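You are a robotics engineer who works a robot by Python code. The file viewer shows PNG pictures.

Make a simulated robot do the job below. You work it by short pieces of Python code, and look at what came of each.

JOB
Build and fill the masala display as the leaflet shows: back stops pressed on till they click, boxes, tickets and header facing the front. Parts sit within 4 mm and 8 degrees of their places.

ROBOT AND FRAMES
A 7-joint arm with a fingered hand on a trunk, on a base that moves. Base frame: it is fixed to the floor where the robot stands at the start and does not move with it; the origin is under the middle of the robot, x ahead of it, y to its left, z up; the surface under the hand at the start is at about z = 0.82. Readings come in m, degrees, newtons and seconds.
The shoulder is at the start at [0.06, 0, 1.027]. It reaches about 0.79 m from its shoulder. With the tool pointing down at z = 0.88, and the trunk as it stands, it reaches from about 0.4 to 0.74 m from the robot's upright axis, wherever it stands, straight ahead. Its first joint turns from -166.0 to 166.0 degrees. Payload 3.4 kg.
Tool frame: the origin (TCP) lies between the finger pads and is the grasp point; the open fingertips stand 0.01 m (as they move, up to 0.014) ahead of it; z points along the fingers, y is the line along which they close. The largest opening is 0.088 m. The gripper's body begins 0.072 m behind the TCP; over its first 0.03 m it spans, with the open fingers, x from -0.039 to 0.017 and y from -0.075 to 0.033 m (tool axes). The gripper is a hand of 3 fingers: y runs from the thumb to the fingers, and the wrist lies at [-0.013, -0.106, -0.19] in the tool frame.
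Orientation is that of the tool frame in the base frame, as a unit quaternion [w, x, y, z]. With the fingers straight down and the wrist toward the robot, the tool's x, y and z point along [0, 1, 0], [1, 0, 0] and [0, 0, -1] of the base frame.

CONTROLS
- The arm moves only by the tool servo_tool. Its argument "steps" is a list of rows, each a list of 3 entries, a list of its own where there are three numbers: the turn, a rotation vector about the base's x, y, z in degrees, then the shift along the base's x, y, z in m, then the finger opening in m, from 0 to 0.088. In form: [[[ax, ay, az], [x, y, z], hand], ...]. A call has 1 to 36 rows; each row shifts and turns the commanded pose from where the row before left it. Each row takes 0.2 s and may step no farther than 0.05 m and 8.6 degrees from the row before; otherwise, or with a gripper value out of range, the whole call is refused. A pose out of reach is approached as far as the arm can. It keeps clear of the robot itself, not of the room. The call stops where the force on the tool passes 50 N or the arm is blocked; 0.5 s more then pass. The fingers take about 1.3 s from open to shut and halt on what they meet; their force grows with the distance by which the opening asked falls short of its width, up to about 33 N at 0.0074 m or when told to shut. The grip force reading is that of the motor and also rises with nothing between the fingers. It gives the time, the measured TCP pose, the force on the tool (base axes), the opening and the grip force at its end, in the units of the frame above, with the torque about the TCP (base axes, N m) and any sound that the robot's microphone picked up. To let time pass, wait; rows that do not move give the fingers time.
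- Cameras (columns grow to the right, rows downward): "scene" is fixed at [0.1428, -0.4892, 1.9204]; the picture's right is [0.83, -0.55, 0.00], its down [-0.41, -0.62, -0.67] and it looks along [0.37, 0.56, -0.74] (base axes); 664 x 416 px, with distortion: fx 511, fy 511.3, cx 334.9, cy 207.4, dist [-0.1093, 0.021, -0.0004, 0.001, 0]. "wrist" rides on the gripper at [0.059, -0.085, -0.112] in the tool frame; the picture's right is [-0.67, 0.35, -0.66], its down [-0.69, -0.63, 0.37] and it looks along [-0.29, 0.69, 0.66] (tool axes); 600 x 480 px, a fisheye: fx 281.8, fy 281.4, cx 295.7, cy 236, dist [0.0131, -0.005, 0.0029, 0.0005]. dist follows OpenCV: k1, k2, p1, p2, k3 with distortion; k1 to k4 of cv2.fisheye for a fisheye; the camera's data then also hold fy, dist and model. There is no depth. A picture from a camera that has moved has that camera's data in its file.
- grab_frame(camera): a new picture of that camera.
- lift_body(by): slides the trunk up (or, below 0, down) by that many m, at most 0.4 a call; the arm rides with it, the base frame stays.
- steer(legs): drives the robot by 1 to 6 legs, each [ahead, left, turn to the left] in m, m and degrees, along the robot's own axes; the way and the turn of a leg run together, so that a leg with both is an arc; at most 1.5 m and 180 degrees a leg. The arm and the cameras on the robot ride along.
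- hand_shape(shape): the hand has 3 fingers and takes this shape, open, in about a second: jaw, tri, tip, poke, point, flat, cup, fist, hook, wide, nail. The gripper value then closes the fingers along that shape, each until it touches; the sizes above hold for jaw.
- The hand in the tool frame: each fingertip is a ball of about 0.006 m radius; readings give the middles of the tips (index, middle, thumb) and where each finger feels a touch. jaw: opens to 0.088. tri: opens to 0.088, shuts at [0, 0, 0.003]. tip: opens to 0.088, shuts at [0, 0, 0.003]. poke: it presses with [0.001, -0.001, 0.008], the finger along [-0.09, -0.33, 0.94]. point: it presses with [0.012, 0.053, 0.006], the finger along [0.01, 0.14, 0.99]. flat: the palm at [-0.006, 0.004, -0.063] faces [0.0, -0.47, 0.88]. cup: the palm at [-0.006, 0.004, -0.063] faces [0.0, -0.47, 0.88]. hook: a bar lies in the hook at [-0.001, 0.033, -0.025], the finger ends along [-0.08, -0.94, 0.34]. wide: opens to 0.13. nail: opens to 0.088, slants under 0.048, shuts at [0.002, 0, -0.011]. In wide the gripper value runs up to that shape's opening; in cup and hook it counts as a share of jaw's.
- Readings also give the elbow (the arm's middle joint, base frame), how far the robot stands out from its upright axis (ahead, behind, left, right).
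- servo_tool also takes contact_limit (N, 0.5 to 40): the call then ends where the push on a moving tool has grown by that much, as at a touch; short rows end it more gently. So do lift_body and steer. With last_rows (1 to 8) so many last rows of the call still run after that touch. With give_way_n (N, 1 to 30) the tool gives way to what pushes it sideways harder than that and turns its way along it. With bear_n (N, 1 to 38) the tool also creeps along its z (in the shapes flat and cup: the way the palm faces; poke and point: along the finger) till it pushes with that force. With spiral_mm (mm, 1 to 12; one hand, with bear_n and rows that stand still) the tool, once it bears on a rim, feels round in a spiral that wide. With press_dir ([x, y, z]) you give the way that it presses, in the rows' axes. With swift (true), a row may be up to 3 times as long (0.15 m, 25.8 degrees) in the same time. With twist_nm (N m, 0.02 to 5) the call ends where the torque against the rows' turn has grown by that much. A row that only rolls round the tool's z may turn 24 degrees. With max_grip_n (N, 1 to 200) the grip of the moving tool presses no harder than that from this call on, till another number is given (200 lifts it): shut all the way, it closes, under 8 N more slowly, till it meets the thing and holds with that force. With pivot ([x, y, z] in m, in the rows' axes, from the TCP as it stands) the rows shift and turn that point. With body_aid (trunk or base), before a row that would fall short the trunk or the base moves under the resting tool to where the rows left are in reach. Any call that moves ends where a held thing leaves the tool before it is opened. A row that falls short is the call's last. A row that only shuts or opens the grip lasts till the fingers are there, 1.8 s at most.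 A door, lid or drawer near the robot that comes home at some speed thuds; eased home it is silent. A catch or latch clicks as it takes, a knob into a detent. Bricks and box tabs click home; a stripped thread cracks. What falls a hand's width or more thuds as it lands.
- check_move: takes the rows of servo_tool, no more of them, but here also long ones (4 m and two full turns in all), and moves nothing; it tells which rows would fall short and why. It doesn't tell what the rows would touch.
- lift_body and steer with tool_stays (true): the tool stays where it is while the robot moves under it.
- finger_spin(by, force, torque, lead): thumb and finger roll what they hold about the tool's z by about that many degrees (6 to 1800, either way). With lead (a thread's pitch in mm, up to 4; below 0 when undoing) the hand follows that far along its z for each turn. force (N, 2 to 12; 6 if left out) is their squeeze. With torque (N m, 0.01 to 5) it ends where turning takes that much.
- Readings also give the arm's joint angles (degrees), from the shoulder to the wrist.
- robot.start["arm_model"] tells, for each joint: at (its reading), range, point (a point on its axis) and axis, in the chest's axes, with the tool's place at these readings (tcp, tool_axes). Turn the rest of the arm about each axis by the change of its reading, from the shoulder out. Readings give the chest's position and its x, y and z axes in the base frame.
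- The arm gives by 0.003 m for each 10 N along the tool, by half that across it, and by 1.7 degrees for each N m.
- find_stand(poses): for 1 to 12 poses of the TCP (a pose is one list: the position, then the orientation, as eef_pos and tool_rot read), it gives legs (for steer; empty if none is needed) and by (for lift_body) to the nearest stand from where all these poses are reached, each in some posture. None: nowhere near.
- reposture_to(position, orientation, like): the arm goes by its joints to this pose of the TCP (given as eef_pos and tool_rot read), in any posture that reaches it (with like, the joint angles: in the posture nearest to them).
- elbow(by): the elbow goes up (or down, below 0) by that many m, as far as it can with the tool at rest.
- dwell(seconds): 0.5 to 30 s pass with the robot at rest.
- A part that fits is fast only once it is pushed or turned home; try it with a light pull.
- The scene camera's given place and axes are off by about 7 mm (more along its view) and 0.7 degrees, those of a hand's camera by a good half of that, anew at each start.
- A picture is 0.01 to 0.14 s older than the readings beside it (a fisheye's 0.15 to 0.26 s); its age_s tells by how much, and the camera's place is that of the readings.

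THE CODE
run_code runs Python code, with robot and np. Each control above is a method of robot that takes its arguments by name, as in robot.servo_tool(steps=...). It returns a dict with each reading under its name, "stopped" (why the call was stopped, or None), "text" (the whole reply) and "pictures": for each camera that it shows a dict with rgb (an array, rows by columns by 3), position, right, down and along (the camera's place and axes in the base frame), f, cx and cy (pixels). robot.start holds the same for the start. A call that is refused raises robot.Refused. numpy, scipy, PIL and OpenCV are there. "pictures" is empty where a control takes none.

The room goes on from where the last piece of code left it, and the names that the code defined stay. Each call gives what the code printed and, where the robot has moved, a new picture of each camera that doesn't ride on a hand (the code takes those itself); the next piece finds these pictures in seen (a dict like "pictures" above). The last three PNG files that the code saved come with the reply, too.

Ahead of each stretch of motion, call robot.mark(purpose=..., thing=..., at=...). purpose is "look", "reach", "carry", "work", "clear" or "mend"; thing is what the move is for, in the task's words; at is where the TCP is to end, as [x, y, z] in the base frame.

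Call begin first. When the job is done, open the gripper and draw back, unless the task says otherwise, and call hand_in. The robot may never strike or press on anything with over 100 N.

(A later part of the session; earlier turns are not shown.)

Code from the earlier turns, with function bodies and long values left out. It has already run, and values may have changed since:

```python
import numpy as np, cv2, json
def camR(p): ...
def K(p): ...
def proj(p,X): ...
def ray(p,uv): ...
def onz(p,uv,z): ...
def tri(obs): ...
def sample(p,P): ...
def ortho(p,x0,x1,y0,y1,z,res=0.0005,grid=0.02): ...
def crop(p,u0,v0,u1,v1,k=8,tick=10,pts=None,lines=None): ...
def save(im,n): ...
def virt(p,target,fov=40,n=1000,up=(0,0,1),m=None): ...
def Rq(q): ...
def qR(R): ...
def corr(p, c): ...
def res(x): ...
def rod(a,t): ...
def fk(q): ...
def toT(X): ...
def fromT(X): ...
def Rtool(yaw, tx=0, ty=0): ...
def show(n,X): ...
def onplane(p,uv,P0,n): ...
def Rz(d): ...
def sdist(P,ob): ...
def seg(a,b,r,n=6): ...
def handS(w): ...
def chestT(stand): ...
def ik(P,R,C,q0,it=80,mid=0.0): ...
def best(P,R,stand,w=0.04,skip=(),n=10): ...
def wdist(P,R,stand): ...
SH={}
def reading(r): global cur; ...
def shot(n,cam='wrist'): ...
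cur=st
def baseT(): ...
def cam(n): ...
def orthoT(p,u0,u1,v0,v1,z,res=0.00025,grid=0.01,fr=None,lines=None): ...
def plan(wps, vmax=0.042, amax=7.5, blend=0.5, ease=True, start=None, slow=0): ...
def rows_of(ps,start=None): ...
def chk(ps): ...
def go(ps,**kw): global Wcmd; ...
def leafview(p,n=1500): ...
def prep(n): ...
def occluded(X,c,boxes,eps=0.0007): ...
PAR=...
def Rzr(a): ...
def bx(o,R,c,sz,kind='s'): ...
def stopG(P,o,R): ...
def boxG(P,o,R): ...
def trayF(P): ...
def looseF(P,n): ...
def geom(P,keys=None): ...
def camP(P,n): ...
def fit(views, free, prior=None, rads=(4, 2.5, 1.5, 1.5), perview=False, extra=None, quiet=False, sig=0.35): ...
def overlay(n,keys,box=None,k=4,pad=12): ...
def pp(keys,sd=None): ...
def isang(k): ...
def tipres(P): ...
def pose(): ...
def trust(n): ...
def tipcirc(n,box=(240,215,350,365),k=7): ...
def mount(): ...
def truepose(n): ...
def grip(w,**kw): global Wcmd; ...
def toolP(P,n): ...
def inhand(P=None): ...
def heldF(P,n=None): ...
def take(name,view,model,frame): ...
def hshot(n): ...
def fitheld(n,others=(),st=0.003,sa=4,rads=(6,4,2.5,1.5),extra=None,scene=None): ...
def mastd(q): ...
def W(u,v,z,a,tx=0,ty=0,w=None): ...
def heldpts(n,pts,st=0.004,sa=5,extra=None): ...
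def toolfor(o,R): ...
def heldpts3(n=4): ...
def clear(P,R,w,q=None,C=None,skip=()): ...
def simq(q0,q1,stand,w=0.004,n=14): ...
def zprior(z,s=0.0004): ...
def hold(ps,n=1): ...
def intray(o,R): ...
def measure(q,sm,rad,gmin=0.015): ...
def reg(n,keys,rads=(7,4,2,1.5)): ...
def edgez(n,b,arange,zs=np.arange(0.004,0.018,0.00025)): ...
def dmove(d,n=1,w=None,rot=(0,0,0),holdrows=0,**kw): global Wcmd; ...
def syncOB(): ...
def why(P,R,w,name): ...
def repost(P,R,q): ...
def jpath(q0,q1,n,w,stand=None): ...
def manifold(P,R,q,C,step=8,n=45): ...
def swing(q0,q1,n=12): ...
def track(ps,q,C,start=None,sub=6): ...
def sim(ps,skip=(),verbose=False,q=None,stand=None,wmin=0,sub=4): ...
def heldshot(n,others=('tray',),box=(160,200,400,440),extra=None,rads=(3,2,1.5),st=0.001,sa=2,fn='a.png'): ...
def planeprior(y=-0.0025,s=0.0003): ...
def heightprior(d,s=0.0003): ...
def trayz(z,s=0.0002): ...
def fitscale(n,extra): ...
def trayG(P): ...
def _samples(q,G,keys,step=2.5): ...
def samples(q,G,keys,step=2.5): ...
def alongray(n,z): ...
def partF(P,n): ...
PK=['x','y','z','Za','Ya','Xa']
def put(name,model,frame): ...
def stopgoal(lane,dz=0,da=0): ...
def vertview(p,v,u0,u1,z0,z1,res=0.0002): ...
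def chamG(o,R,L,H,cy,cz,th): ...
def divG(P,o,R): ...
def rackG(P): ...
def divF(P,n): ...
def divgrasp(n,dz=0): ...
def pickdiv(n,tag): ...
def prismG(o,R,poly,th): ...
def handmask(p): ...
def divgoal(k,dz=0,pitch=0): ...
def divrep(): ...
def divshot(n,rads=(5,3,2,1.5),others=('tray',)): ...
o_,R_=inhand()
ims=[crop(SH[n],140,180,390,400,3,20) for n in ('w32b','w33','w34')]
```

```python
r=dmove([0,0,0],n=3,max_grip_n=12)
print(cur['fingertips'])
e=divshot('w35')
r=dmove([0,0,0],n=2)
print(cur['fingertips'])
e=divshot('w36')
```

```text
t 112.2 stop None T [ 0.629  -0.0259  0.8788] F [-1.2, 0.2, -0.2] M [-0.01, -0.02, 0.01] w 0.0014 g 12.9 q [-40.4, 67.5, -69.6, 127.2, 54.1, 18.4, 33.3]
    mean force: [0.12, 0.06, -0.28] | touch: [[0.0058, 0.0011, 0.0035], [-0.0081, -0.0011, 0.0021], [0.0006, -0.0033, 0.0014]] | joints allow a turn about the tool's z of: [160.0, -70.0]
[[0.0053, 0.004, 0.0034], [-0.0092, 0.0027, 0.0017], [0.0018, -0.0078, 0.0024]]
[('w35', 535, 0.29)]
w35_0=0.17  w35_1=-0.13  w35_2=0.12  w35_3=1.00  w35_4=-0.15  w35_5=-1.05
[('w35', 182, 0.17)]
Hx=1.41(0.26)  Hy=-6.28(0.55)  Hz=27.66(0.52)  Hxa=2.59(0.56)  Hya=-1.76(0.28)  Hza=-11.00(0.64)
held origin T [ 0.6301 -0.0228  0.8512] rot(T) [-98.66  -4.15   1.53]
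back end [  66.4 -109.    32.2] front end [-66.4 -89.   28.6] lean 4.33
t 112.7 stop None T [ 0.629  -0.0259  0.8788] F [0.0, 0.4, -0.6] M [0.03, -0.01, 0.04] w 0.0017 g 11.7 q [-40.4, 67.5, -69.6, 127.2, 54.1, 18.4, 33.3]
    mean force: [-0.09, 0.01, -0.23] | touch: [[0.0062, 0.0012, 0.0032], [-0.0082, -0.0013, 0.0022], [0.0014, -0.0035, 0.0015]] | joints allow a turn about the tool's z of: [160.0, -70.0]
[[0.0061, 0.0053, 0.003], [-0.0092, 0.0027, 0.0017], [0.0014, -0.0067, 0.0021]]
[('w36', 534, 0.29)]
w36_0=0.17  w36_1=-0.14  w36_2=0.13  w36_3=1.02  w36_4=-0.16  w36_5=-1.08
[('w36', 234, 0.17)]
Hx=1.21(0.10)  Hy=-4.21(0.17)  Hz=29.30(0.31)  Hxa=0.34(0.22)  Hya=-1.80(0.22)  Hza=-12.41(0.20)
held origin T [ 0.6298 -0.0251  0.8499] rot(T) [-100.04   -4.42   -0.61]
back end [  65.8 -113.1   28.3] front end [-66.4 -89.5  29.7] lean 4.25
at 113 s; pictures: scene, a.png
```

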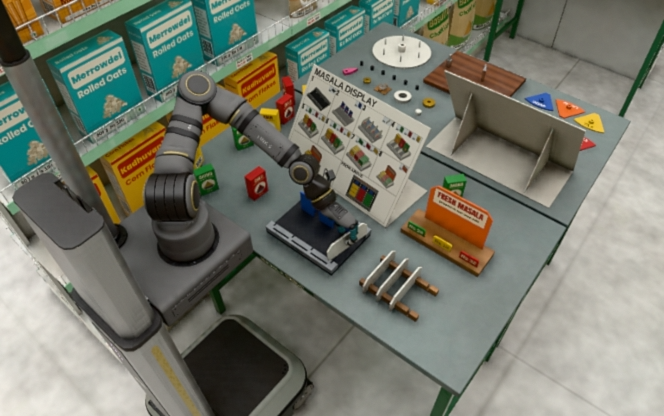

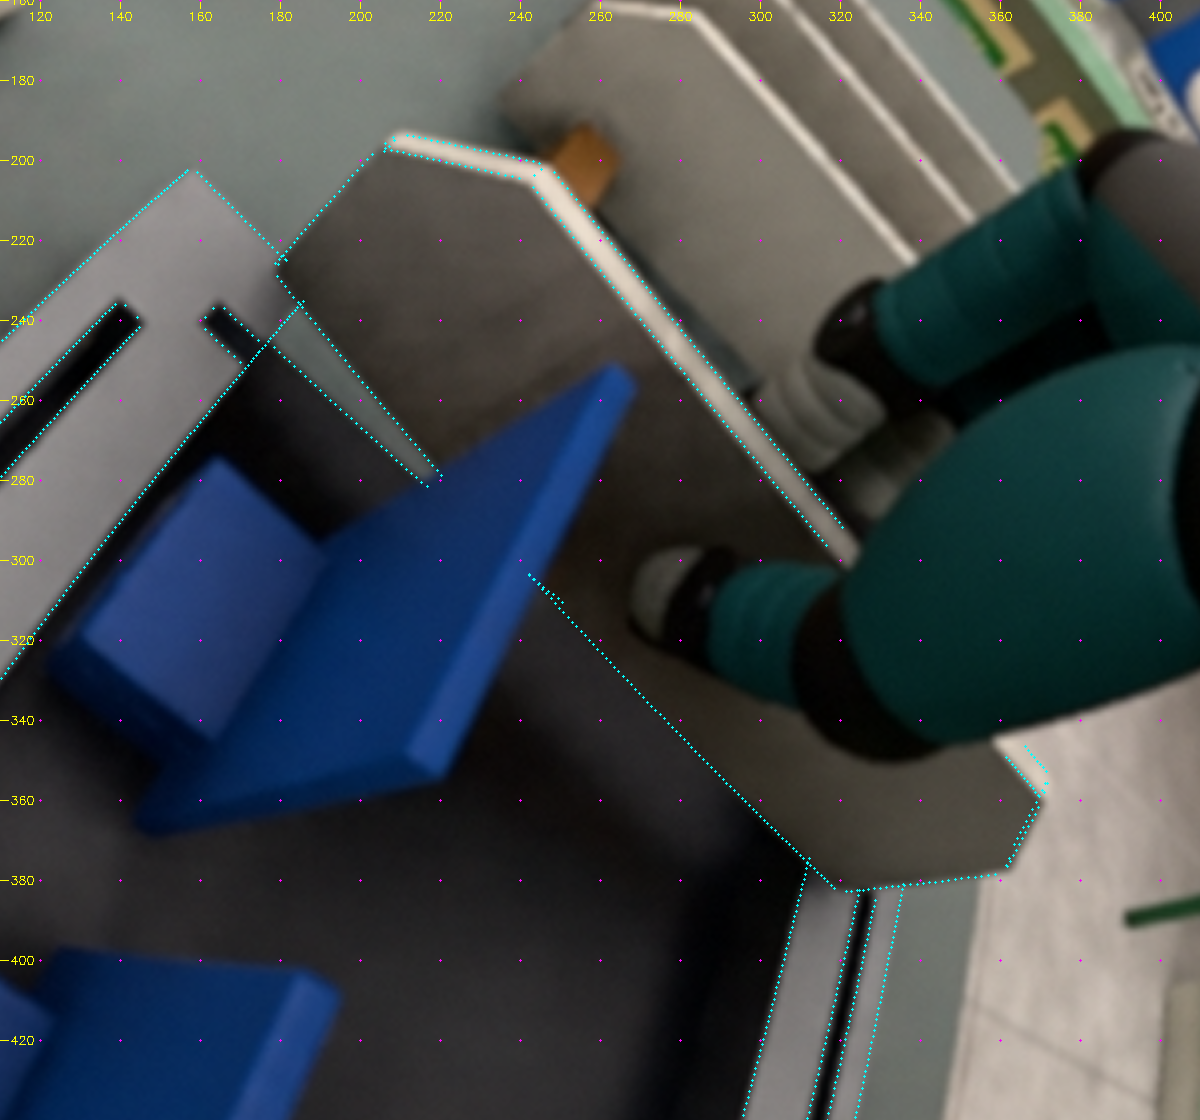

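```python
r=reading(robot.dwell(seconds=1.0))
print(cur['fingertips'])
e=divshot('w37')
r=reading(robot.dwell(seconds=0.7))
print(cur['fingertips'])
e=divshot('w38')
```

```text
t 113.7 stop None T [ 0.629  -0.0258  0.8788] F [0.2, 0.3, 0.5] M [-0.01, 0.0, -0.02] w 0.001 g 12.1 q [-40.4, 67.5, -69.6, 127.2, 54.1, 18.4, 33.3]
    mean force: [0.05, 0.26, 0.1] | touch: [[0.006, 0.0007, 0.0034], [-0.0078, -0.0007, 0.002], [0.0008, -0.0035, 0.0023]]
[[0.0057, 0.0047, 0.0024], [-0.0092, 0.0027, 0.0017], [0.0012, -0.0081, 0.0026]]
[('w37', 537, 0.28)]
w37_0=0.16  w37_1=-0.14  w37_2=0.12  w37_3=0.99  w37_4=-0.23  w37_5=-1.03
[('w37', 251, 0.15)]
Hx=1.85(0.15)  Hy=-4.24(0.17)  Hz=28.93(0.31)  Hxa=1.07(0.22)  Hya=-2.98(0.21)  Hza=-9.29(0.19)
held origin T [ 0.6305 -0.025   0.8503] rot(T) [-96.93  -5.5    0.03]
back end [  67.  -109.3   29.4] front end [-66.3 -93.1  29.4] lean 5.46
t 114.4 stop None T [ 0.629  -0.0259  0.8788] F [0.0, -1.0, -0.9] M [0.02, -0.01, -0.03] w 0.001 g 12.4 q [-40.4, 67.5, -69.6, 127.2, 54.1, 18.4, 33.3]
    mean force: [-0.2, 0.16, -0.19] | touch: [[0.0062, 0.0008, 0.0028], [-0.008, -0.0011, 0.0014], [0.0009, -0.0043, 0.0023]]
[[0.0057, 0.0047, 0.0024], [-0.0092, 0.0027, 0.0017], [0.0012, -0.0081, 0.0026]]
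[('w38', 538, 0.3)]
w38_0=0.15  w38_1=-0.13  w38_2=0.12  w38_3=1.00  w38_4=-0.24  w38_5=-1.05
[('w38', 252, 0.16)]
Hx=1.85(0.15)  Hy=-4.27(0.17)  Hz=28.89(0.31)  Hxa=1.07(0.23)  Hya=-2.98(0.21)  Hza=-9.27(0.19)
held origin T [ 0.6305 -0.025   0.8503] rot(T) [-96.9   -5.49   0.02]
back end [  67.  -109.3   29.4] front end [-66.3 -93.1  29.4] lean 5.46
at 114 s; pictures: scene, a.png
```

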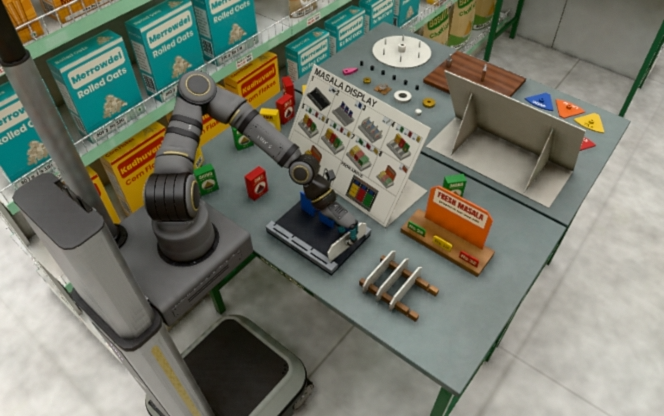

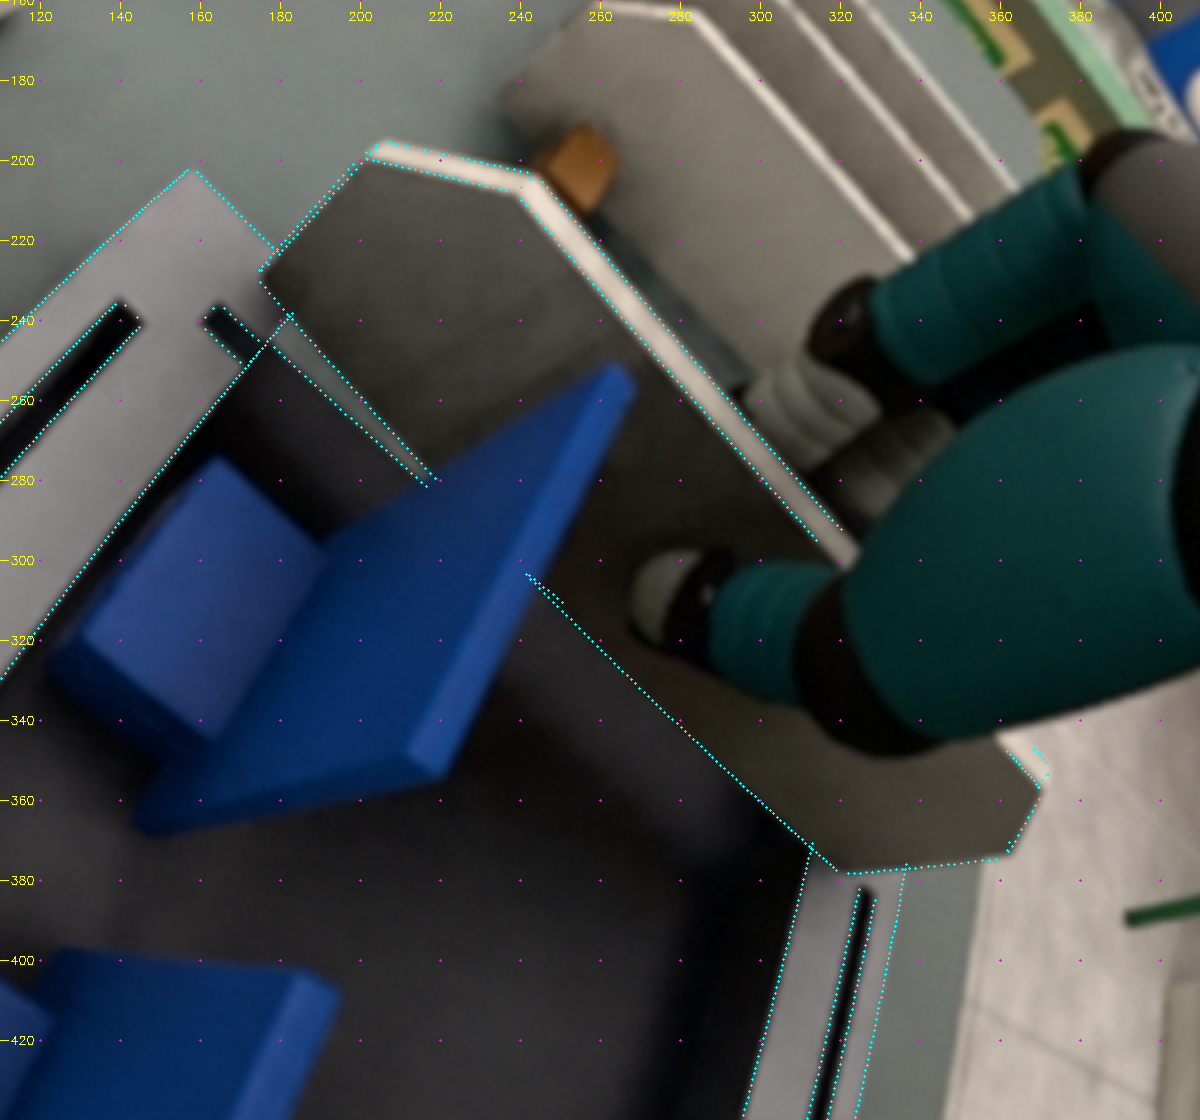

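```python
P,R=toolfor(*divgoal(-1.5,0.0198))
ps=plan([(P,R,0.0)],vmax=0.004,amax=2.5,blend=0,ease=True)
sim(ps)
robot.mark(purpose='carry',thing='divider',at=list(toolfor(*divgoal(-1.5))[0]))
go(hold(ps,2))
e=divshot('w39')
```

```text
sim rows 5 err 0.0002 q [-32.  52. -64. 130.  53.   9.  19.] mast 0.114 lim j4 17 dq 4 min|q6| 9 min|q2| 52 clear [(0.002, 'H-railB'), (0.002, 'H-railF'), (0.01, 'H-p1'), (0.019, 'H-tray')]
t 116.1 stop None T [ 0.6286 -0.0268  0.8783] F [-0.2, -0.2, -0.6] M [0.0, 0.01, 0.0] w 0.0013 g 12.3 q [-30.8, 51.6, -63.6, 129.1, 52.5, 9.6, 18.1]
    mean force: [-0.19, 0.16, -0.51] | touch: [[0.0064, 0.0011, 0.003], [-0.008, -0.0003, 0.0027], [0.0006, -0.0041, 0.0028]] | joints allow a turn about the tool's z of: [170.0, -60.0]
   off aim mm [-0.7 -1.3 -1.2] deg [0.37 0.19 0.18]
[('w39', 515, 0.25)]
w39_0=0.07  w39_1=-0.17  w39_2=0.02  w39_3=-0.87  w39_4=0.38  w39_5=0.14
[('w39', 236, 0.16)]
Hx=1.20(0.17)  Hy=-4.36(0.23)  Hz=28.88(0.33)  Hxa=-0.12(0.25)  Hya=-2.77(0.21)  Hza=-7.88(0.22)
held origin T [ 0.6291 -0.0228  0.8503] rot(T) [-88.4    0.33  -1.14]
back end [ 66.1 -97.2  28.1] front end [ -68.1 -100.9   30.7] lean -0.3
at 116 s; pictures: scene, a.png
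```

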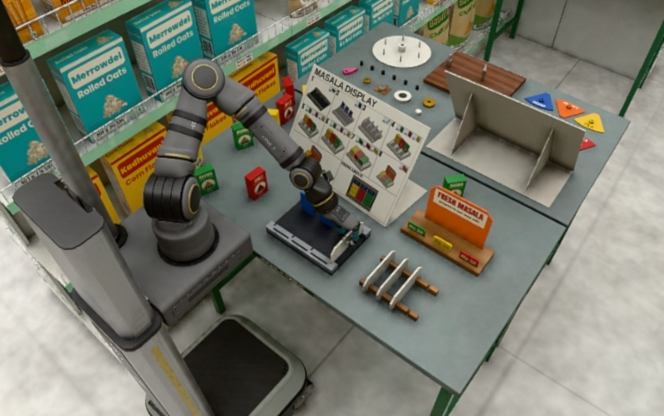

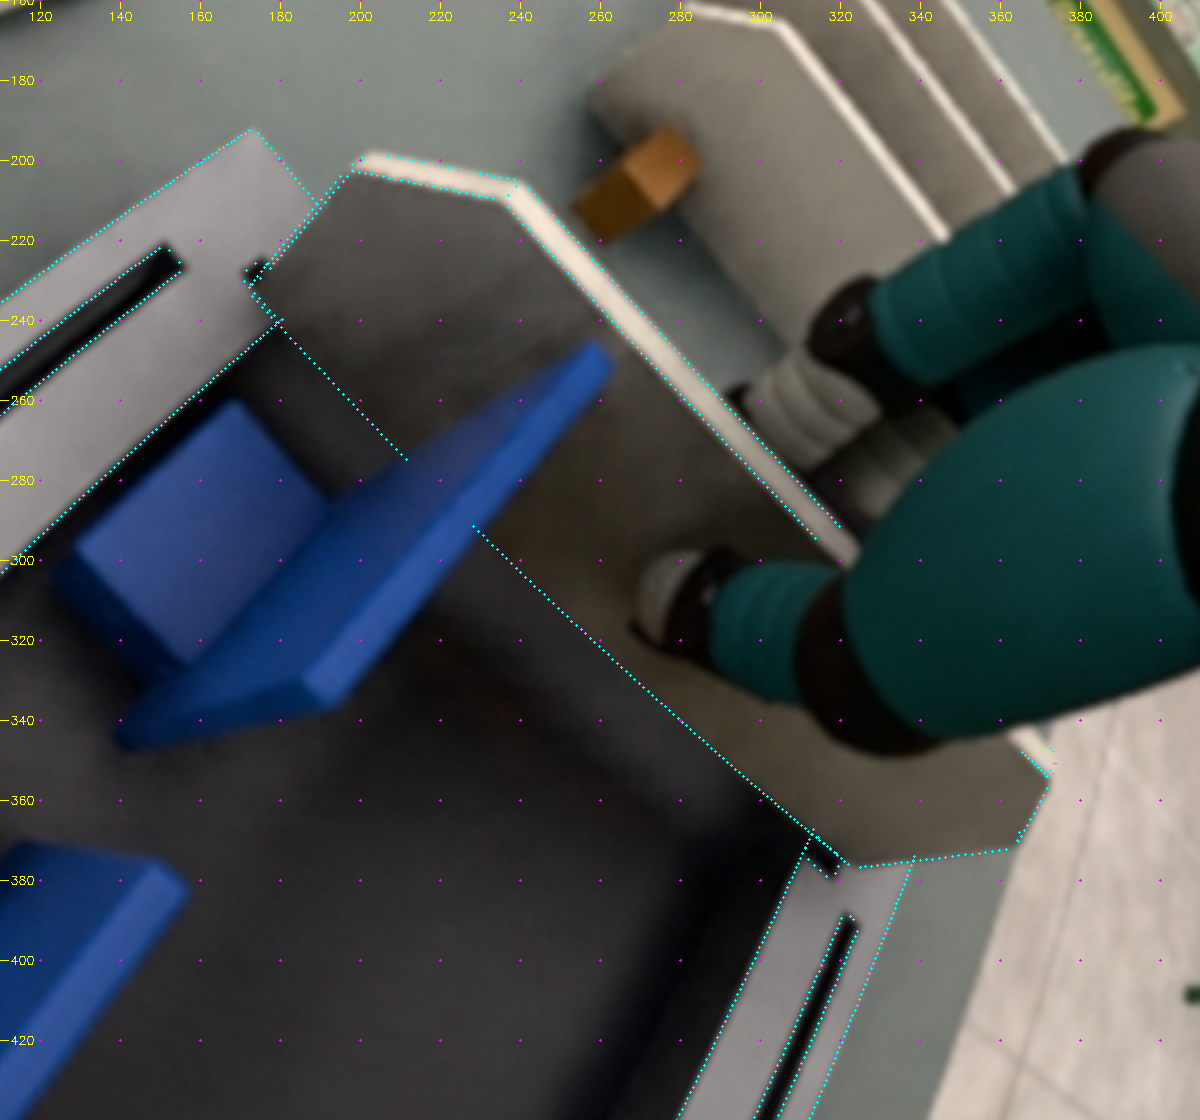

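```python
o,Rg=divgoal(-1.5,0.0198,pitch=-1.15)
P,R=toolfor(o,Rg)
P2,R2=toolfor(*divgoal(-1.5,0.0150,pitch=-1.15))
ps=[(P,R,0.0),(P,R,0.0)]+plan([(P2,R2,0.0)],vmax=0.0017,blend=0,ease=False,start=(P,R))
print(len(ps))
robot.mark(purpose='carry',thing='divider',at=list(toolfor(*divgoal(-1.5))[0]))
go(hold(ps,1),contact_limit=2.0)
e=divshot('w40')
```

```text
5
t 117.7 stop stopped in row 5: the force on the tool changed by as much as was asked; the commanded pose now lies on the row's line, as far along as the tool got T [ 0.6291 -0.025   0.878 ] F [-0.2, -0.1, 1.1] M [0.0, 0.02, 0.01] w 0.0022 g 11.7 q [-33.1, 55.0, -65.1, 128.5, 53.1, 11.8, 21.3]
    touch: [[0.005, 0.0016, 0.0024], [-0.0077, 0.0, 0.0024], [0.0001, -0.0034, 0.0013]] | joints allow a turn about the tool's z of: [170.0, -60.0] | stopped in row 5: the force on the tool changed by as much as was asked; the commanded pose now lies on the row's line, as far along as the tool got
   off aim mm [-0.6  0.5  3.3] deg [-0.53  0.29 -0.14]
[('w40', 514, 0.27)]
w40_0=0.08  w40_1=-0.19  w40_2=0.10  w40_3=0.78  w40_4=0.54  w40_5=-0.25
[('w40', 237, 0.13)]
Hx=1.62(0.15)  Hy=-4.29(0.19)  Hz=28.27(0.29)  Hxa=1.53(0.22)  Hya=-2.10(0.21)  Hza=-9.97(0.20)
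held origin T [ 0.6309 -0.022   0.8501] rot(T) [-92.23   0.33   0.41]
back end [  67.9 -100.8   29.7] front end [-66.3 -95.6  28.7] lean -0.31
at 118 s; pictures: scene, a.png
```

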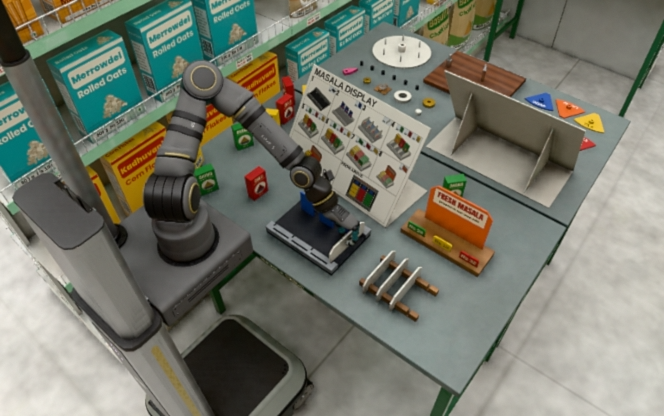

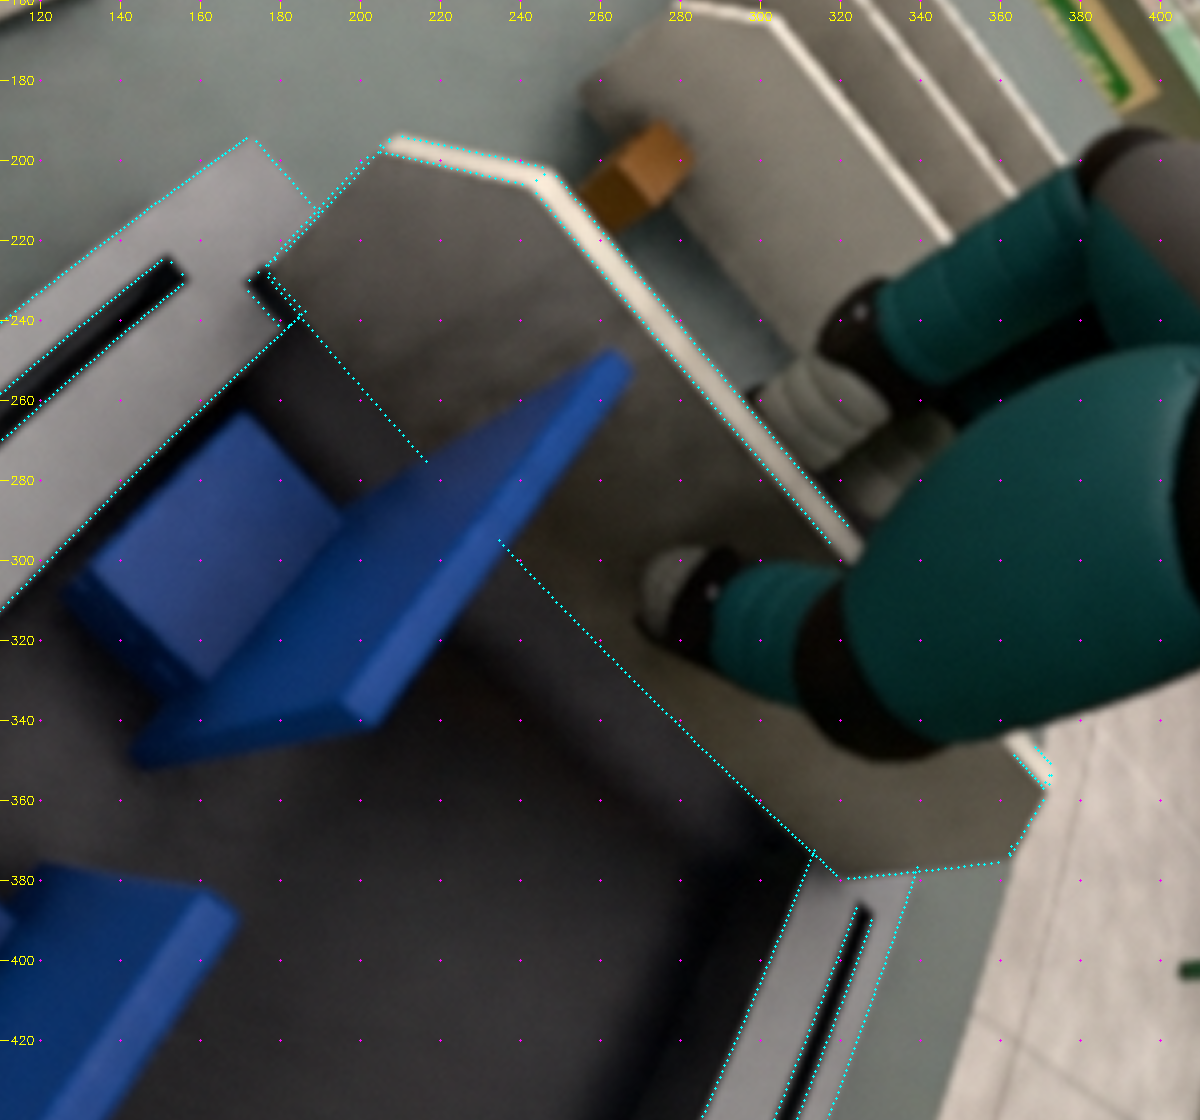

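```python
def rowsT(L,w=0.0):
    return [[[float(x) for x in fromT(r)],[float(x) for x in fromT(d)],float(w)] for r,d in L]
L=[((0,0,0.3),(-0.001,-0.0005,0))]+[((0,0,0.45),(0,0,0))]*7+[((0,0,0),(0,0,0))]*2
robot.mark(purpose='work',thing='divider',at=list(toolfor(*divgoal(-1.5))[0]))
r=reading(robot.servo_tool(steps=rowsT(L),bear_n=1.5,press_dir=[0,0,-1]))
print(r['text'])
e=divshot('w41')
```

```text
t 120.0 stop None T [ 0.6299 -0.0266  0.8768] F [1.6, -0.2, 0.4] M [0.06, 0.0, 0.01] w 0.0021 g 11.9 q [-29.3, 49.6, -61.6, 129.8, 52.2, 6.5, 16.3]
    mean force: [0.8, 0.54, -0.03] | touch: [[0.0051, 0.0004, 0.0016], [-0.0079, -0.0005, 0.0027], [0.0003, -0.0032, 0.002]] | joints allow a turn about the tool's z of: [170.0, -60.0]
time_s: 120.0
eef_pos: [0.608, 0.1667, 0.8768]
tool_rot: [0.027, 0.976, 0.218, -0.005]
contact_force: [1.6, -0.2, 0.4]
mean force: [0.8, 0.54, -0.03]
moment: [0.06, 0.0, 0.01]
width: 0.0021
grasp_force: 11.9
shape: jaw
fingertips: [[0.0036, 0.0051, 0.0031], [-0.0094, 0.0041, 0.0039], [0.0004, -0.007, 0.0013]]
touch: [[0.0051, 0.0004, 0.0016], [-0.0079, -0.0005, 0.0027], [0.0003, -0.0032, 0.002]]
joint angles: [-29.3, 49.6, -61.6, 129.8, 52.2, 6.5, 16.3]
elbow: [0.4176, 0.4628, 1.2705]
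joints allow a turn about the tool's z of: [170.0, -60.0]
trunk travel left (down, up): [-0.584, 0.006]
robot x, y, heading: [0.1995, 0.3114, 17.7]
stands out: [0.413, 0.271, 0.267, 0.3]
chest position: [0.1962, 0.3109, 1.1109]
chest axes: [[0.9531, 0.3027, 0.0], [-0.3027, 0.9531, -0.0005], [-0.0002, 0.0005, 1.0]]
[('w41', 518, 0.29)]
w41_0=0.08  w41_1=-0.20  w41_2=0.04  w41_3=0.46  w41_4=0.59  w41_5=0.65
[('w41', 246, 0.13)]
Hx=1.35(0.15)  Hy=-4.91(0.20)  Hz=28.60(0.31)  Hxa=1.22(0.22)  Hya=-0.67(0.22)  Hza=-11.08(0.22)
held origin T [ 0.6296 -0.0226  0.8492] rot(T) [-90.11   2.15   0.09]
back end [ 66.6 -99.   28.5] front end [-67.7 -98.7  28.2] lean -2.15
at 120 s; pictures: scene, a.png
```

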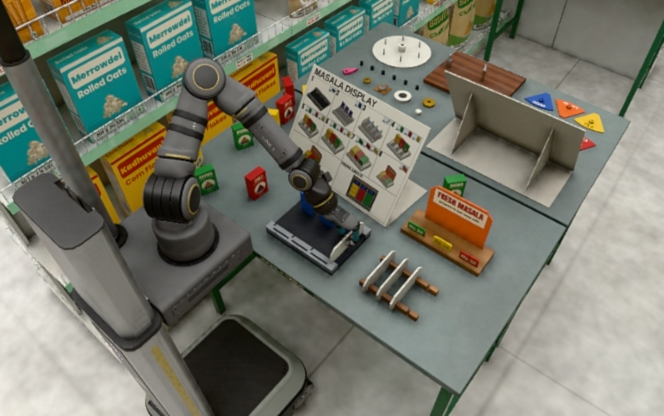

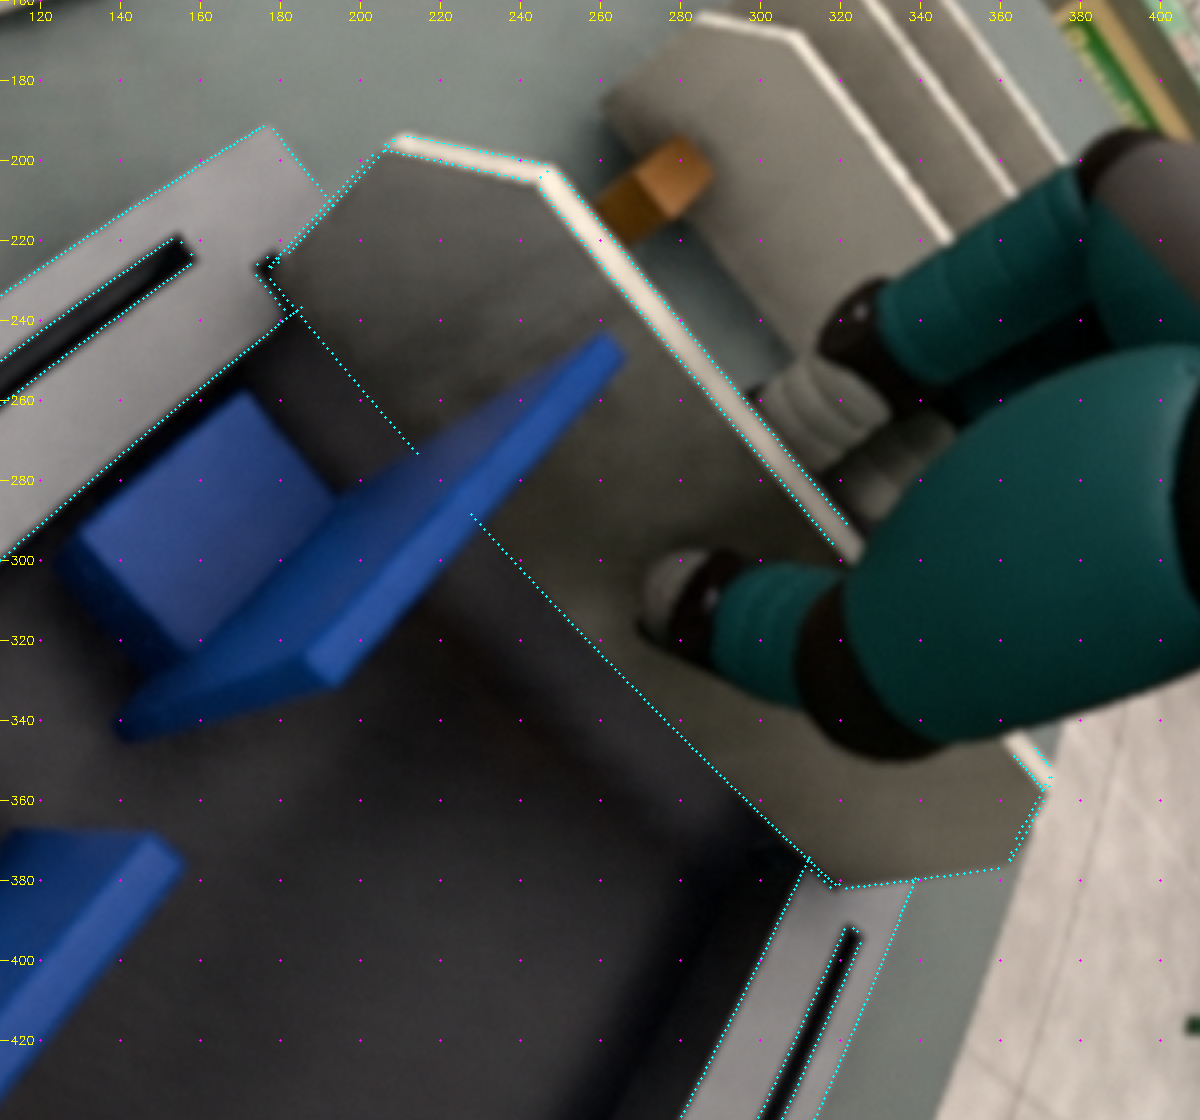

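```python
robot.mark(purpose='work',thing='divider',at=list(toolfor(*divgoal(-1.5))[0]))
L=[((0,0,0),(0.0005,0,-0.001))]+[((0,0,0),(0,0,-0.0015))]*4+[((0,0,0),(0,0,-0.003))]*4+[((0,0,0),(0,0,0))]
r=reading(robot.servo_tool(steps=rowsT(L),contact_limit=3.0))
e=divshot('w42')
```

```text
t 121.6 stop stopped in row 6: the force on the tool changed by as much as was asked; the commanded pose now lies on the row's line, as far along as the tool got T [ 0.6306 -0.0262  0.8735] F [3.1, 2.1, 0.9] M [0.01, 0.03, -0.02] w 0.0015 g 12.0 q [-28.4, 50.0, -60.5, 129.3, 52.4, 6.1, 16.4]
    touch: [[0.0046, 0.0014, 0.0022], [-0.0079, -0.0005, 0.0016], [-0.0003, -0.0033, 0.0013]] | joints allow a turn about the tool's z of: [170.0, -60.0] | stopped in row 6: the force on the tool changed by as much as was asked; the commanded pose now lies on the row's line, as far along as the tool got
[('w42', 527, 0.27)]
w42_0=0.05  w42_1=-0.16  w42_2=-0.02  w42_3=-0.06  w42_4=-0.11  w42_5=-0.16
[('w42', 220, 0.15)]
Hx=-0.65(0.13)  Hy=-5.14(0.22)  Hz=29.16(0.34)  Hxa=-3.23(0.26)  Hya=0.82(0.23)  Hza=-11.12(0.26)
held origin T [ 0.6291 -0.0224  0.8437] rot(T) [-90.2    3.18  -4.45]
back end [ 66.  -98.6  17.7] front end [-67.9 -98.7  28.1] lean -3.18
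at 122 s; pictures: scene, a.png
```

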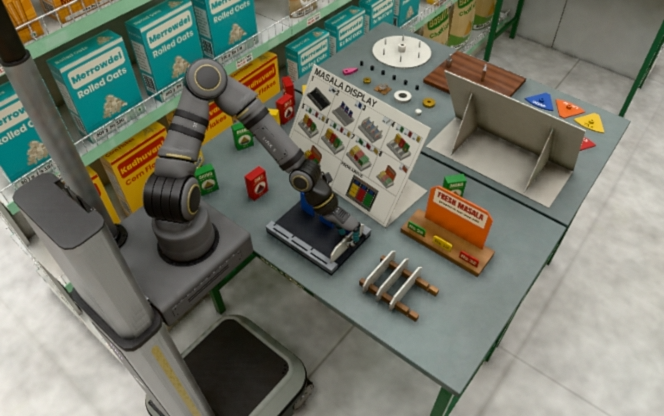

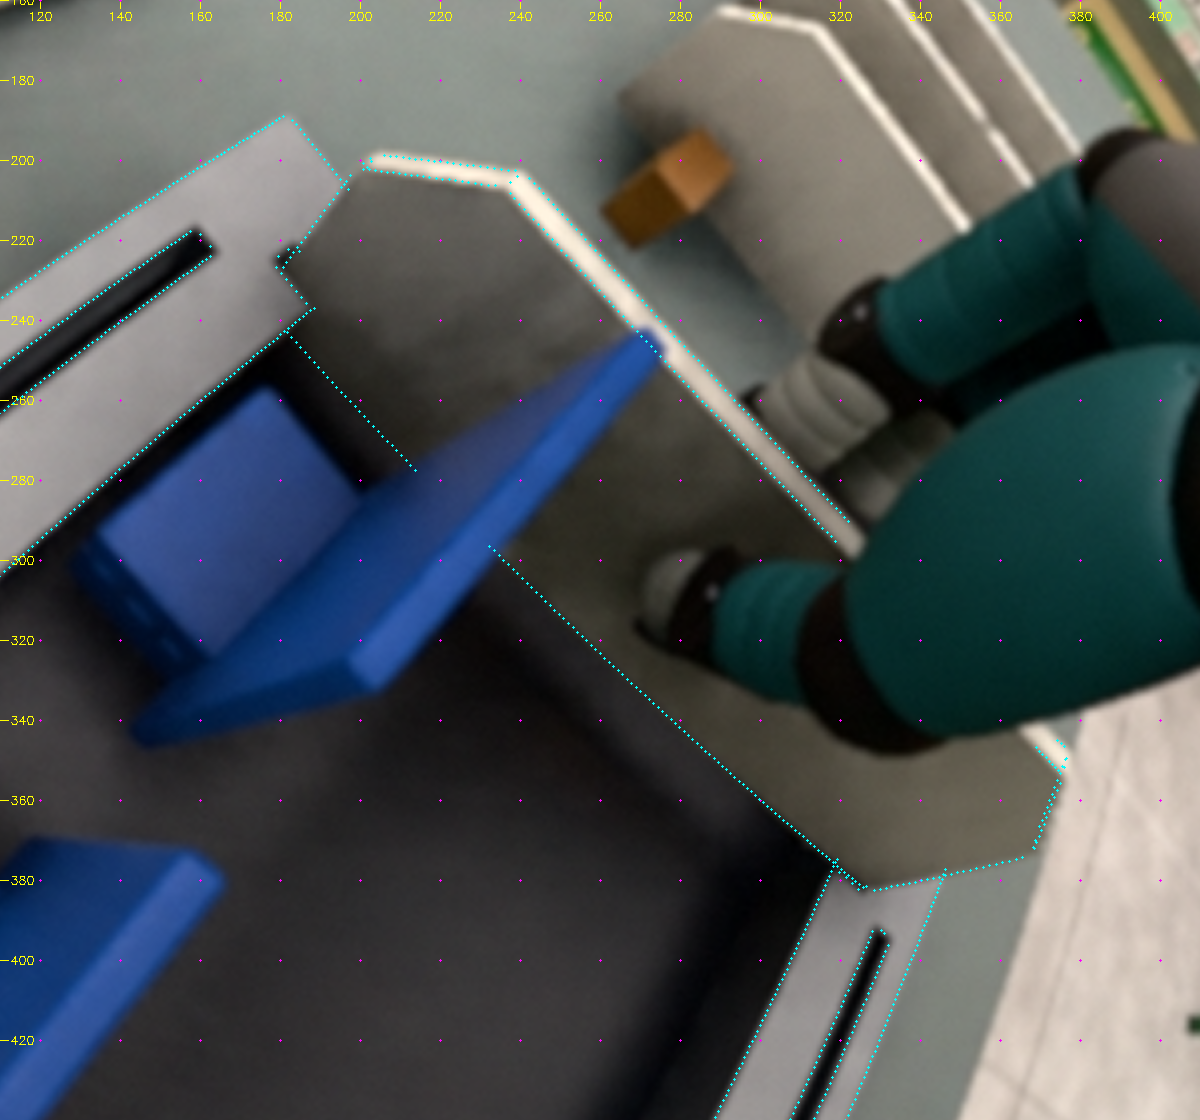

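```python
robot.mark(purpose='work',thing='divider',at=list(toolfor(*divgoal(-1.5))[0]))
r=reading(robot.servo_tool(steps=rowsT([((0,-0.5,0),(0.002,0.0004,0))])))
L=[((0,-0.6,0),(-0.0003,0,-0.0015))]*6+[((0,0,0),(0,0,-0.002))]*4+[((0,0,0),(0,0,0))]
r=reading(robot.servo_tool(steps=rowsT(L),contact_limit=4.0))
e=divshot('w43')
```

```text
t 122.4 stop None T [ 0.6303 -0.025   0.8734] F [0.8, 0.7, 0.4] M [-0.02, 0.02, 0.0] w 0.0015 g 12.3 q [-28.9, 50.4, -60.7, 129.2, 52.5, 6.4, 16.8]
    touch: [[0.0045, 0.0002, 0.0023], [-0.0079, -0.0005, 0.0027], [-0.0002, -0.0029, 0.0018]] | joints allow a turn about the tool's z of: [170.0, -60.0]
t 124.8 stop stopped in row 9: the force on the tool changed by as much as was asked; the commanded pose now lies on the row's line, as far along as the tool got T [ 0.631  -0.0252  0.8621] F [-0.4, 1.6, 1.9] M [-0.02, 0.03, -0.04] w 0.0015 g 12.1 q [-20.2, 43.8, -51.4, 131.1, 52.0, -3.5, 14.9]
    touch: [[0.0055, 0.0002, 0.002], [-0.0075, 0.001, 0.0014], [-0.001, -0.0028, 0.0027]] | joints allow a turn about the tool's z of: [170.0, -360.0] | stopped in row 9: the force on the tool changed by as much as was asked; the commanded pose now lies on the row's line, as far along as the tool got
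[('w43', 537, 0.29)]
w43_0=0.04  w43_1=-0.24  w43_2=0.09  w43_3=0.74  w43_4=-0.68  w43_5=0.28
[('w43', 222, 0.11)]
Hx=-0.47(0.16)  Hy=-5.54(0.20)  Hz=28.44(0.36)  Hxa=-2.05(0.27)  Hya=0.22(0.23)  Hza=-10.84(0.26)
held origin T [ 0.6305 -0.0213  0.8339] rot(T) [-89.82   2.76   0.37]
back end [ 67.5 -97.3  13.4] front end [-66.8 -97.7  12.6] lean -2.76
at 125 s; pictures: scene, a.png
```

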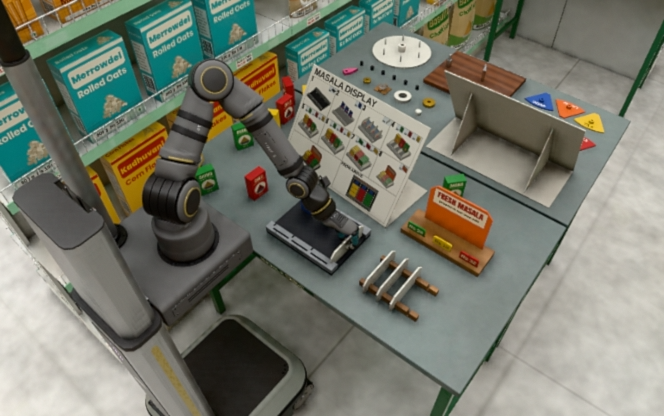

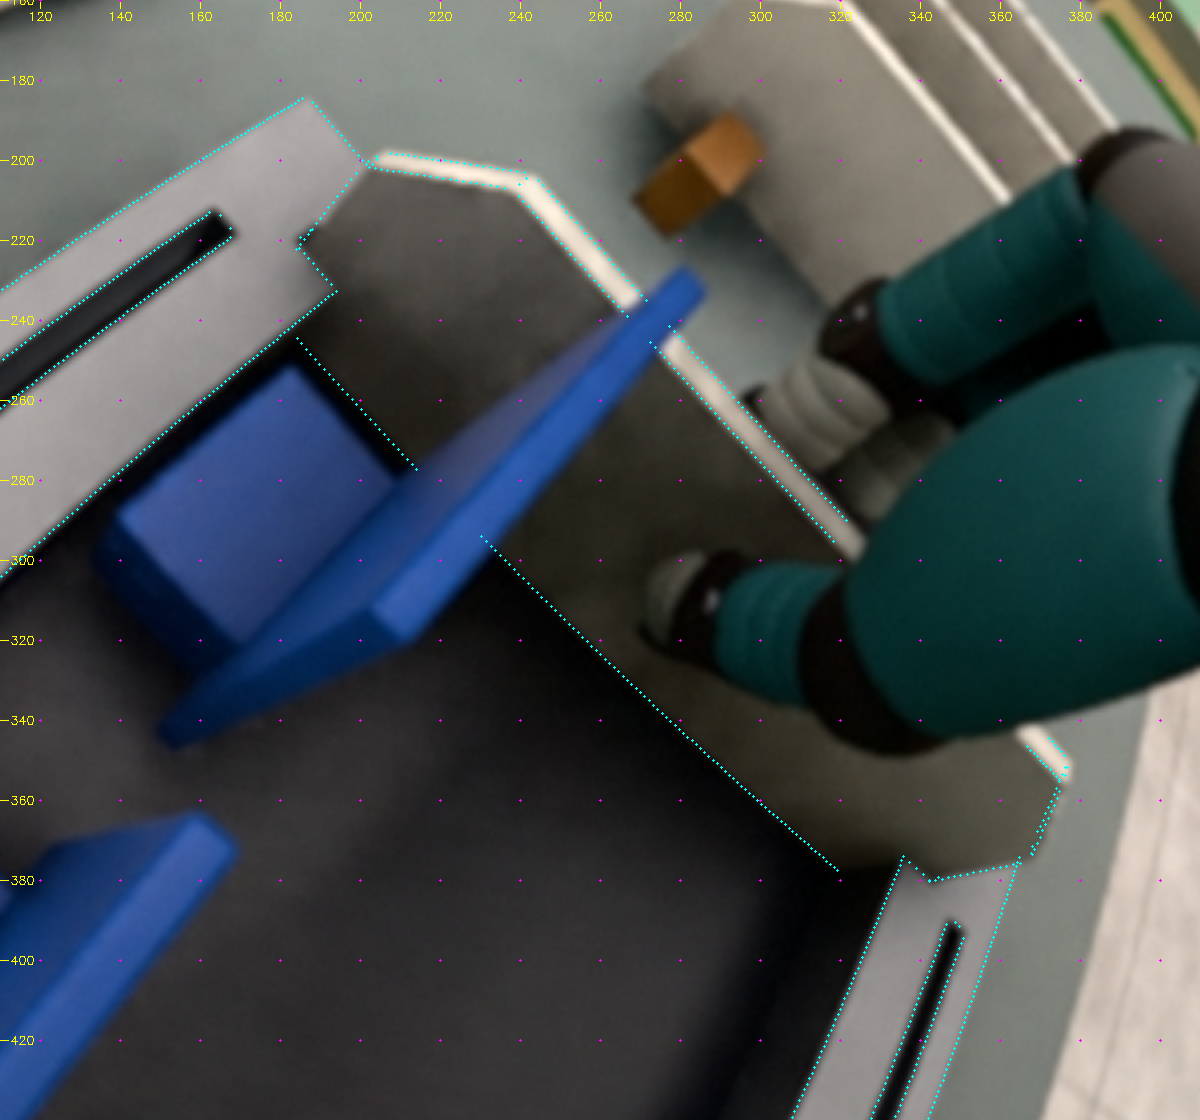

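```python
robot.mark(purpose='clear',thing='divider',at=list(pose()[0]))
r=grip(0.032)
put('d1',divG,divgoal(-1.5,0.001))
shot('w44'); reg('w44',['tray'])
ks=['d1'+k for k in PK]; print(ks)
pri={'d1x':(0,0.001),'d1y':(-0.0987,0.0004),'d1z':(0.011,0.003),'d1Za':(PAR['d1Za'],0.003),'d1Ya':(0,0.02),'d1Xa':(0,0.03)}
sd=fit({'w44':['d1']},ks,pri,rads=(4,2.5,1.5,1.5)); pp(ks,sd); trust('w44')
save(overlay('w44',['d1','tray'],(110,160,410,440),4),'a.png')
```

```text
t 126.3 stop None T [ 0.6307 -0.0251  0.8619] F [0.7, -0.3, 0.0] M [0.0, -0.01, -0.04] w 0.0322 g 0.3 q [-20.2, 43.7, -51.3, 131.2, 52.0, -3.7, 14.9]
    mean force: [-0.08, 0.46, 0.62] | joints allow a turn about the tool's z of: [170.0, -360.0]
[('w44', 537, 0.29)]
w44_0=0.06  w44_1=-0.26  w44_2=0.09  w44_3=0.64  w44_4=-0.68  w44_5=0.33
['d1x', 'd1y', 'd1z', 'd1Za', 'd1Ya', 'd1Xa']
[('w44', 131, 0.19)]
d1x=0.16(0.14)  d1y=-98.00(0.18)  d1z=12.57(0.29)  d1Za=-90.06(0.15)  d1Ya=2.59(0.26)  d1Xa=0.28(0.25)
at 126 s; pictures: scene, a.png
```

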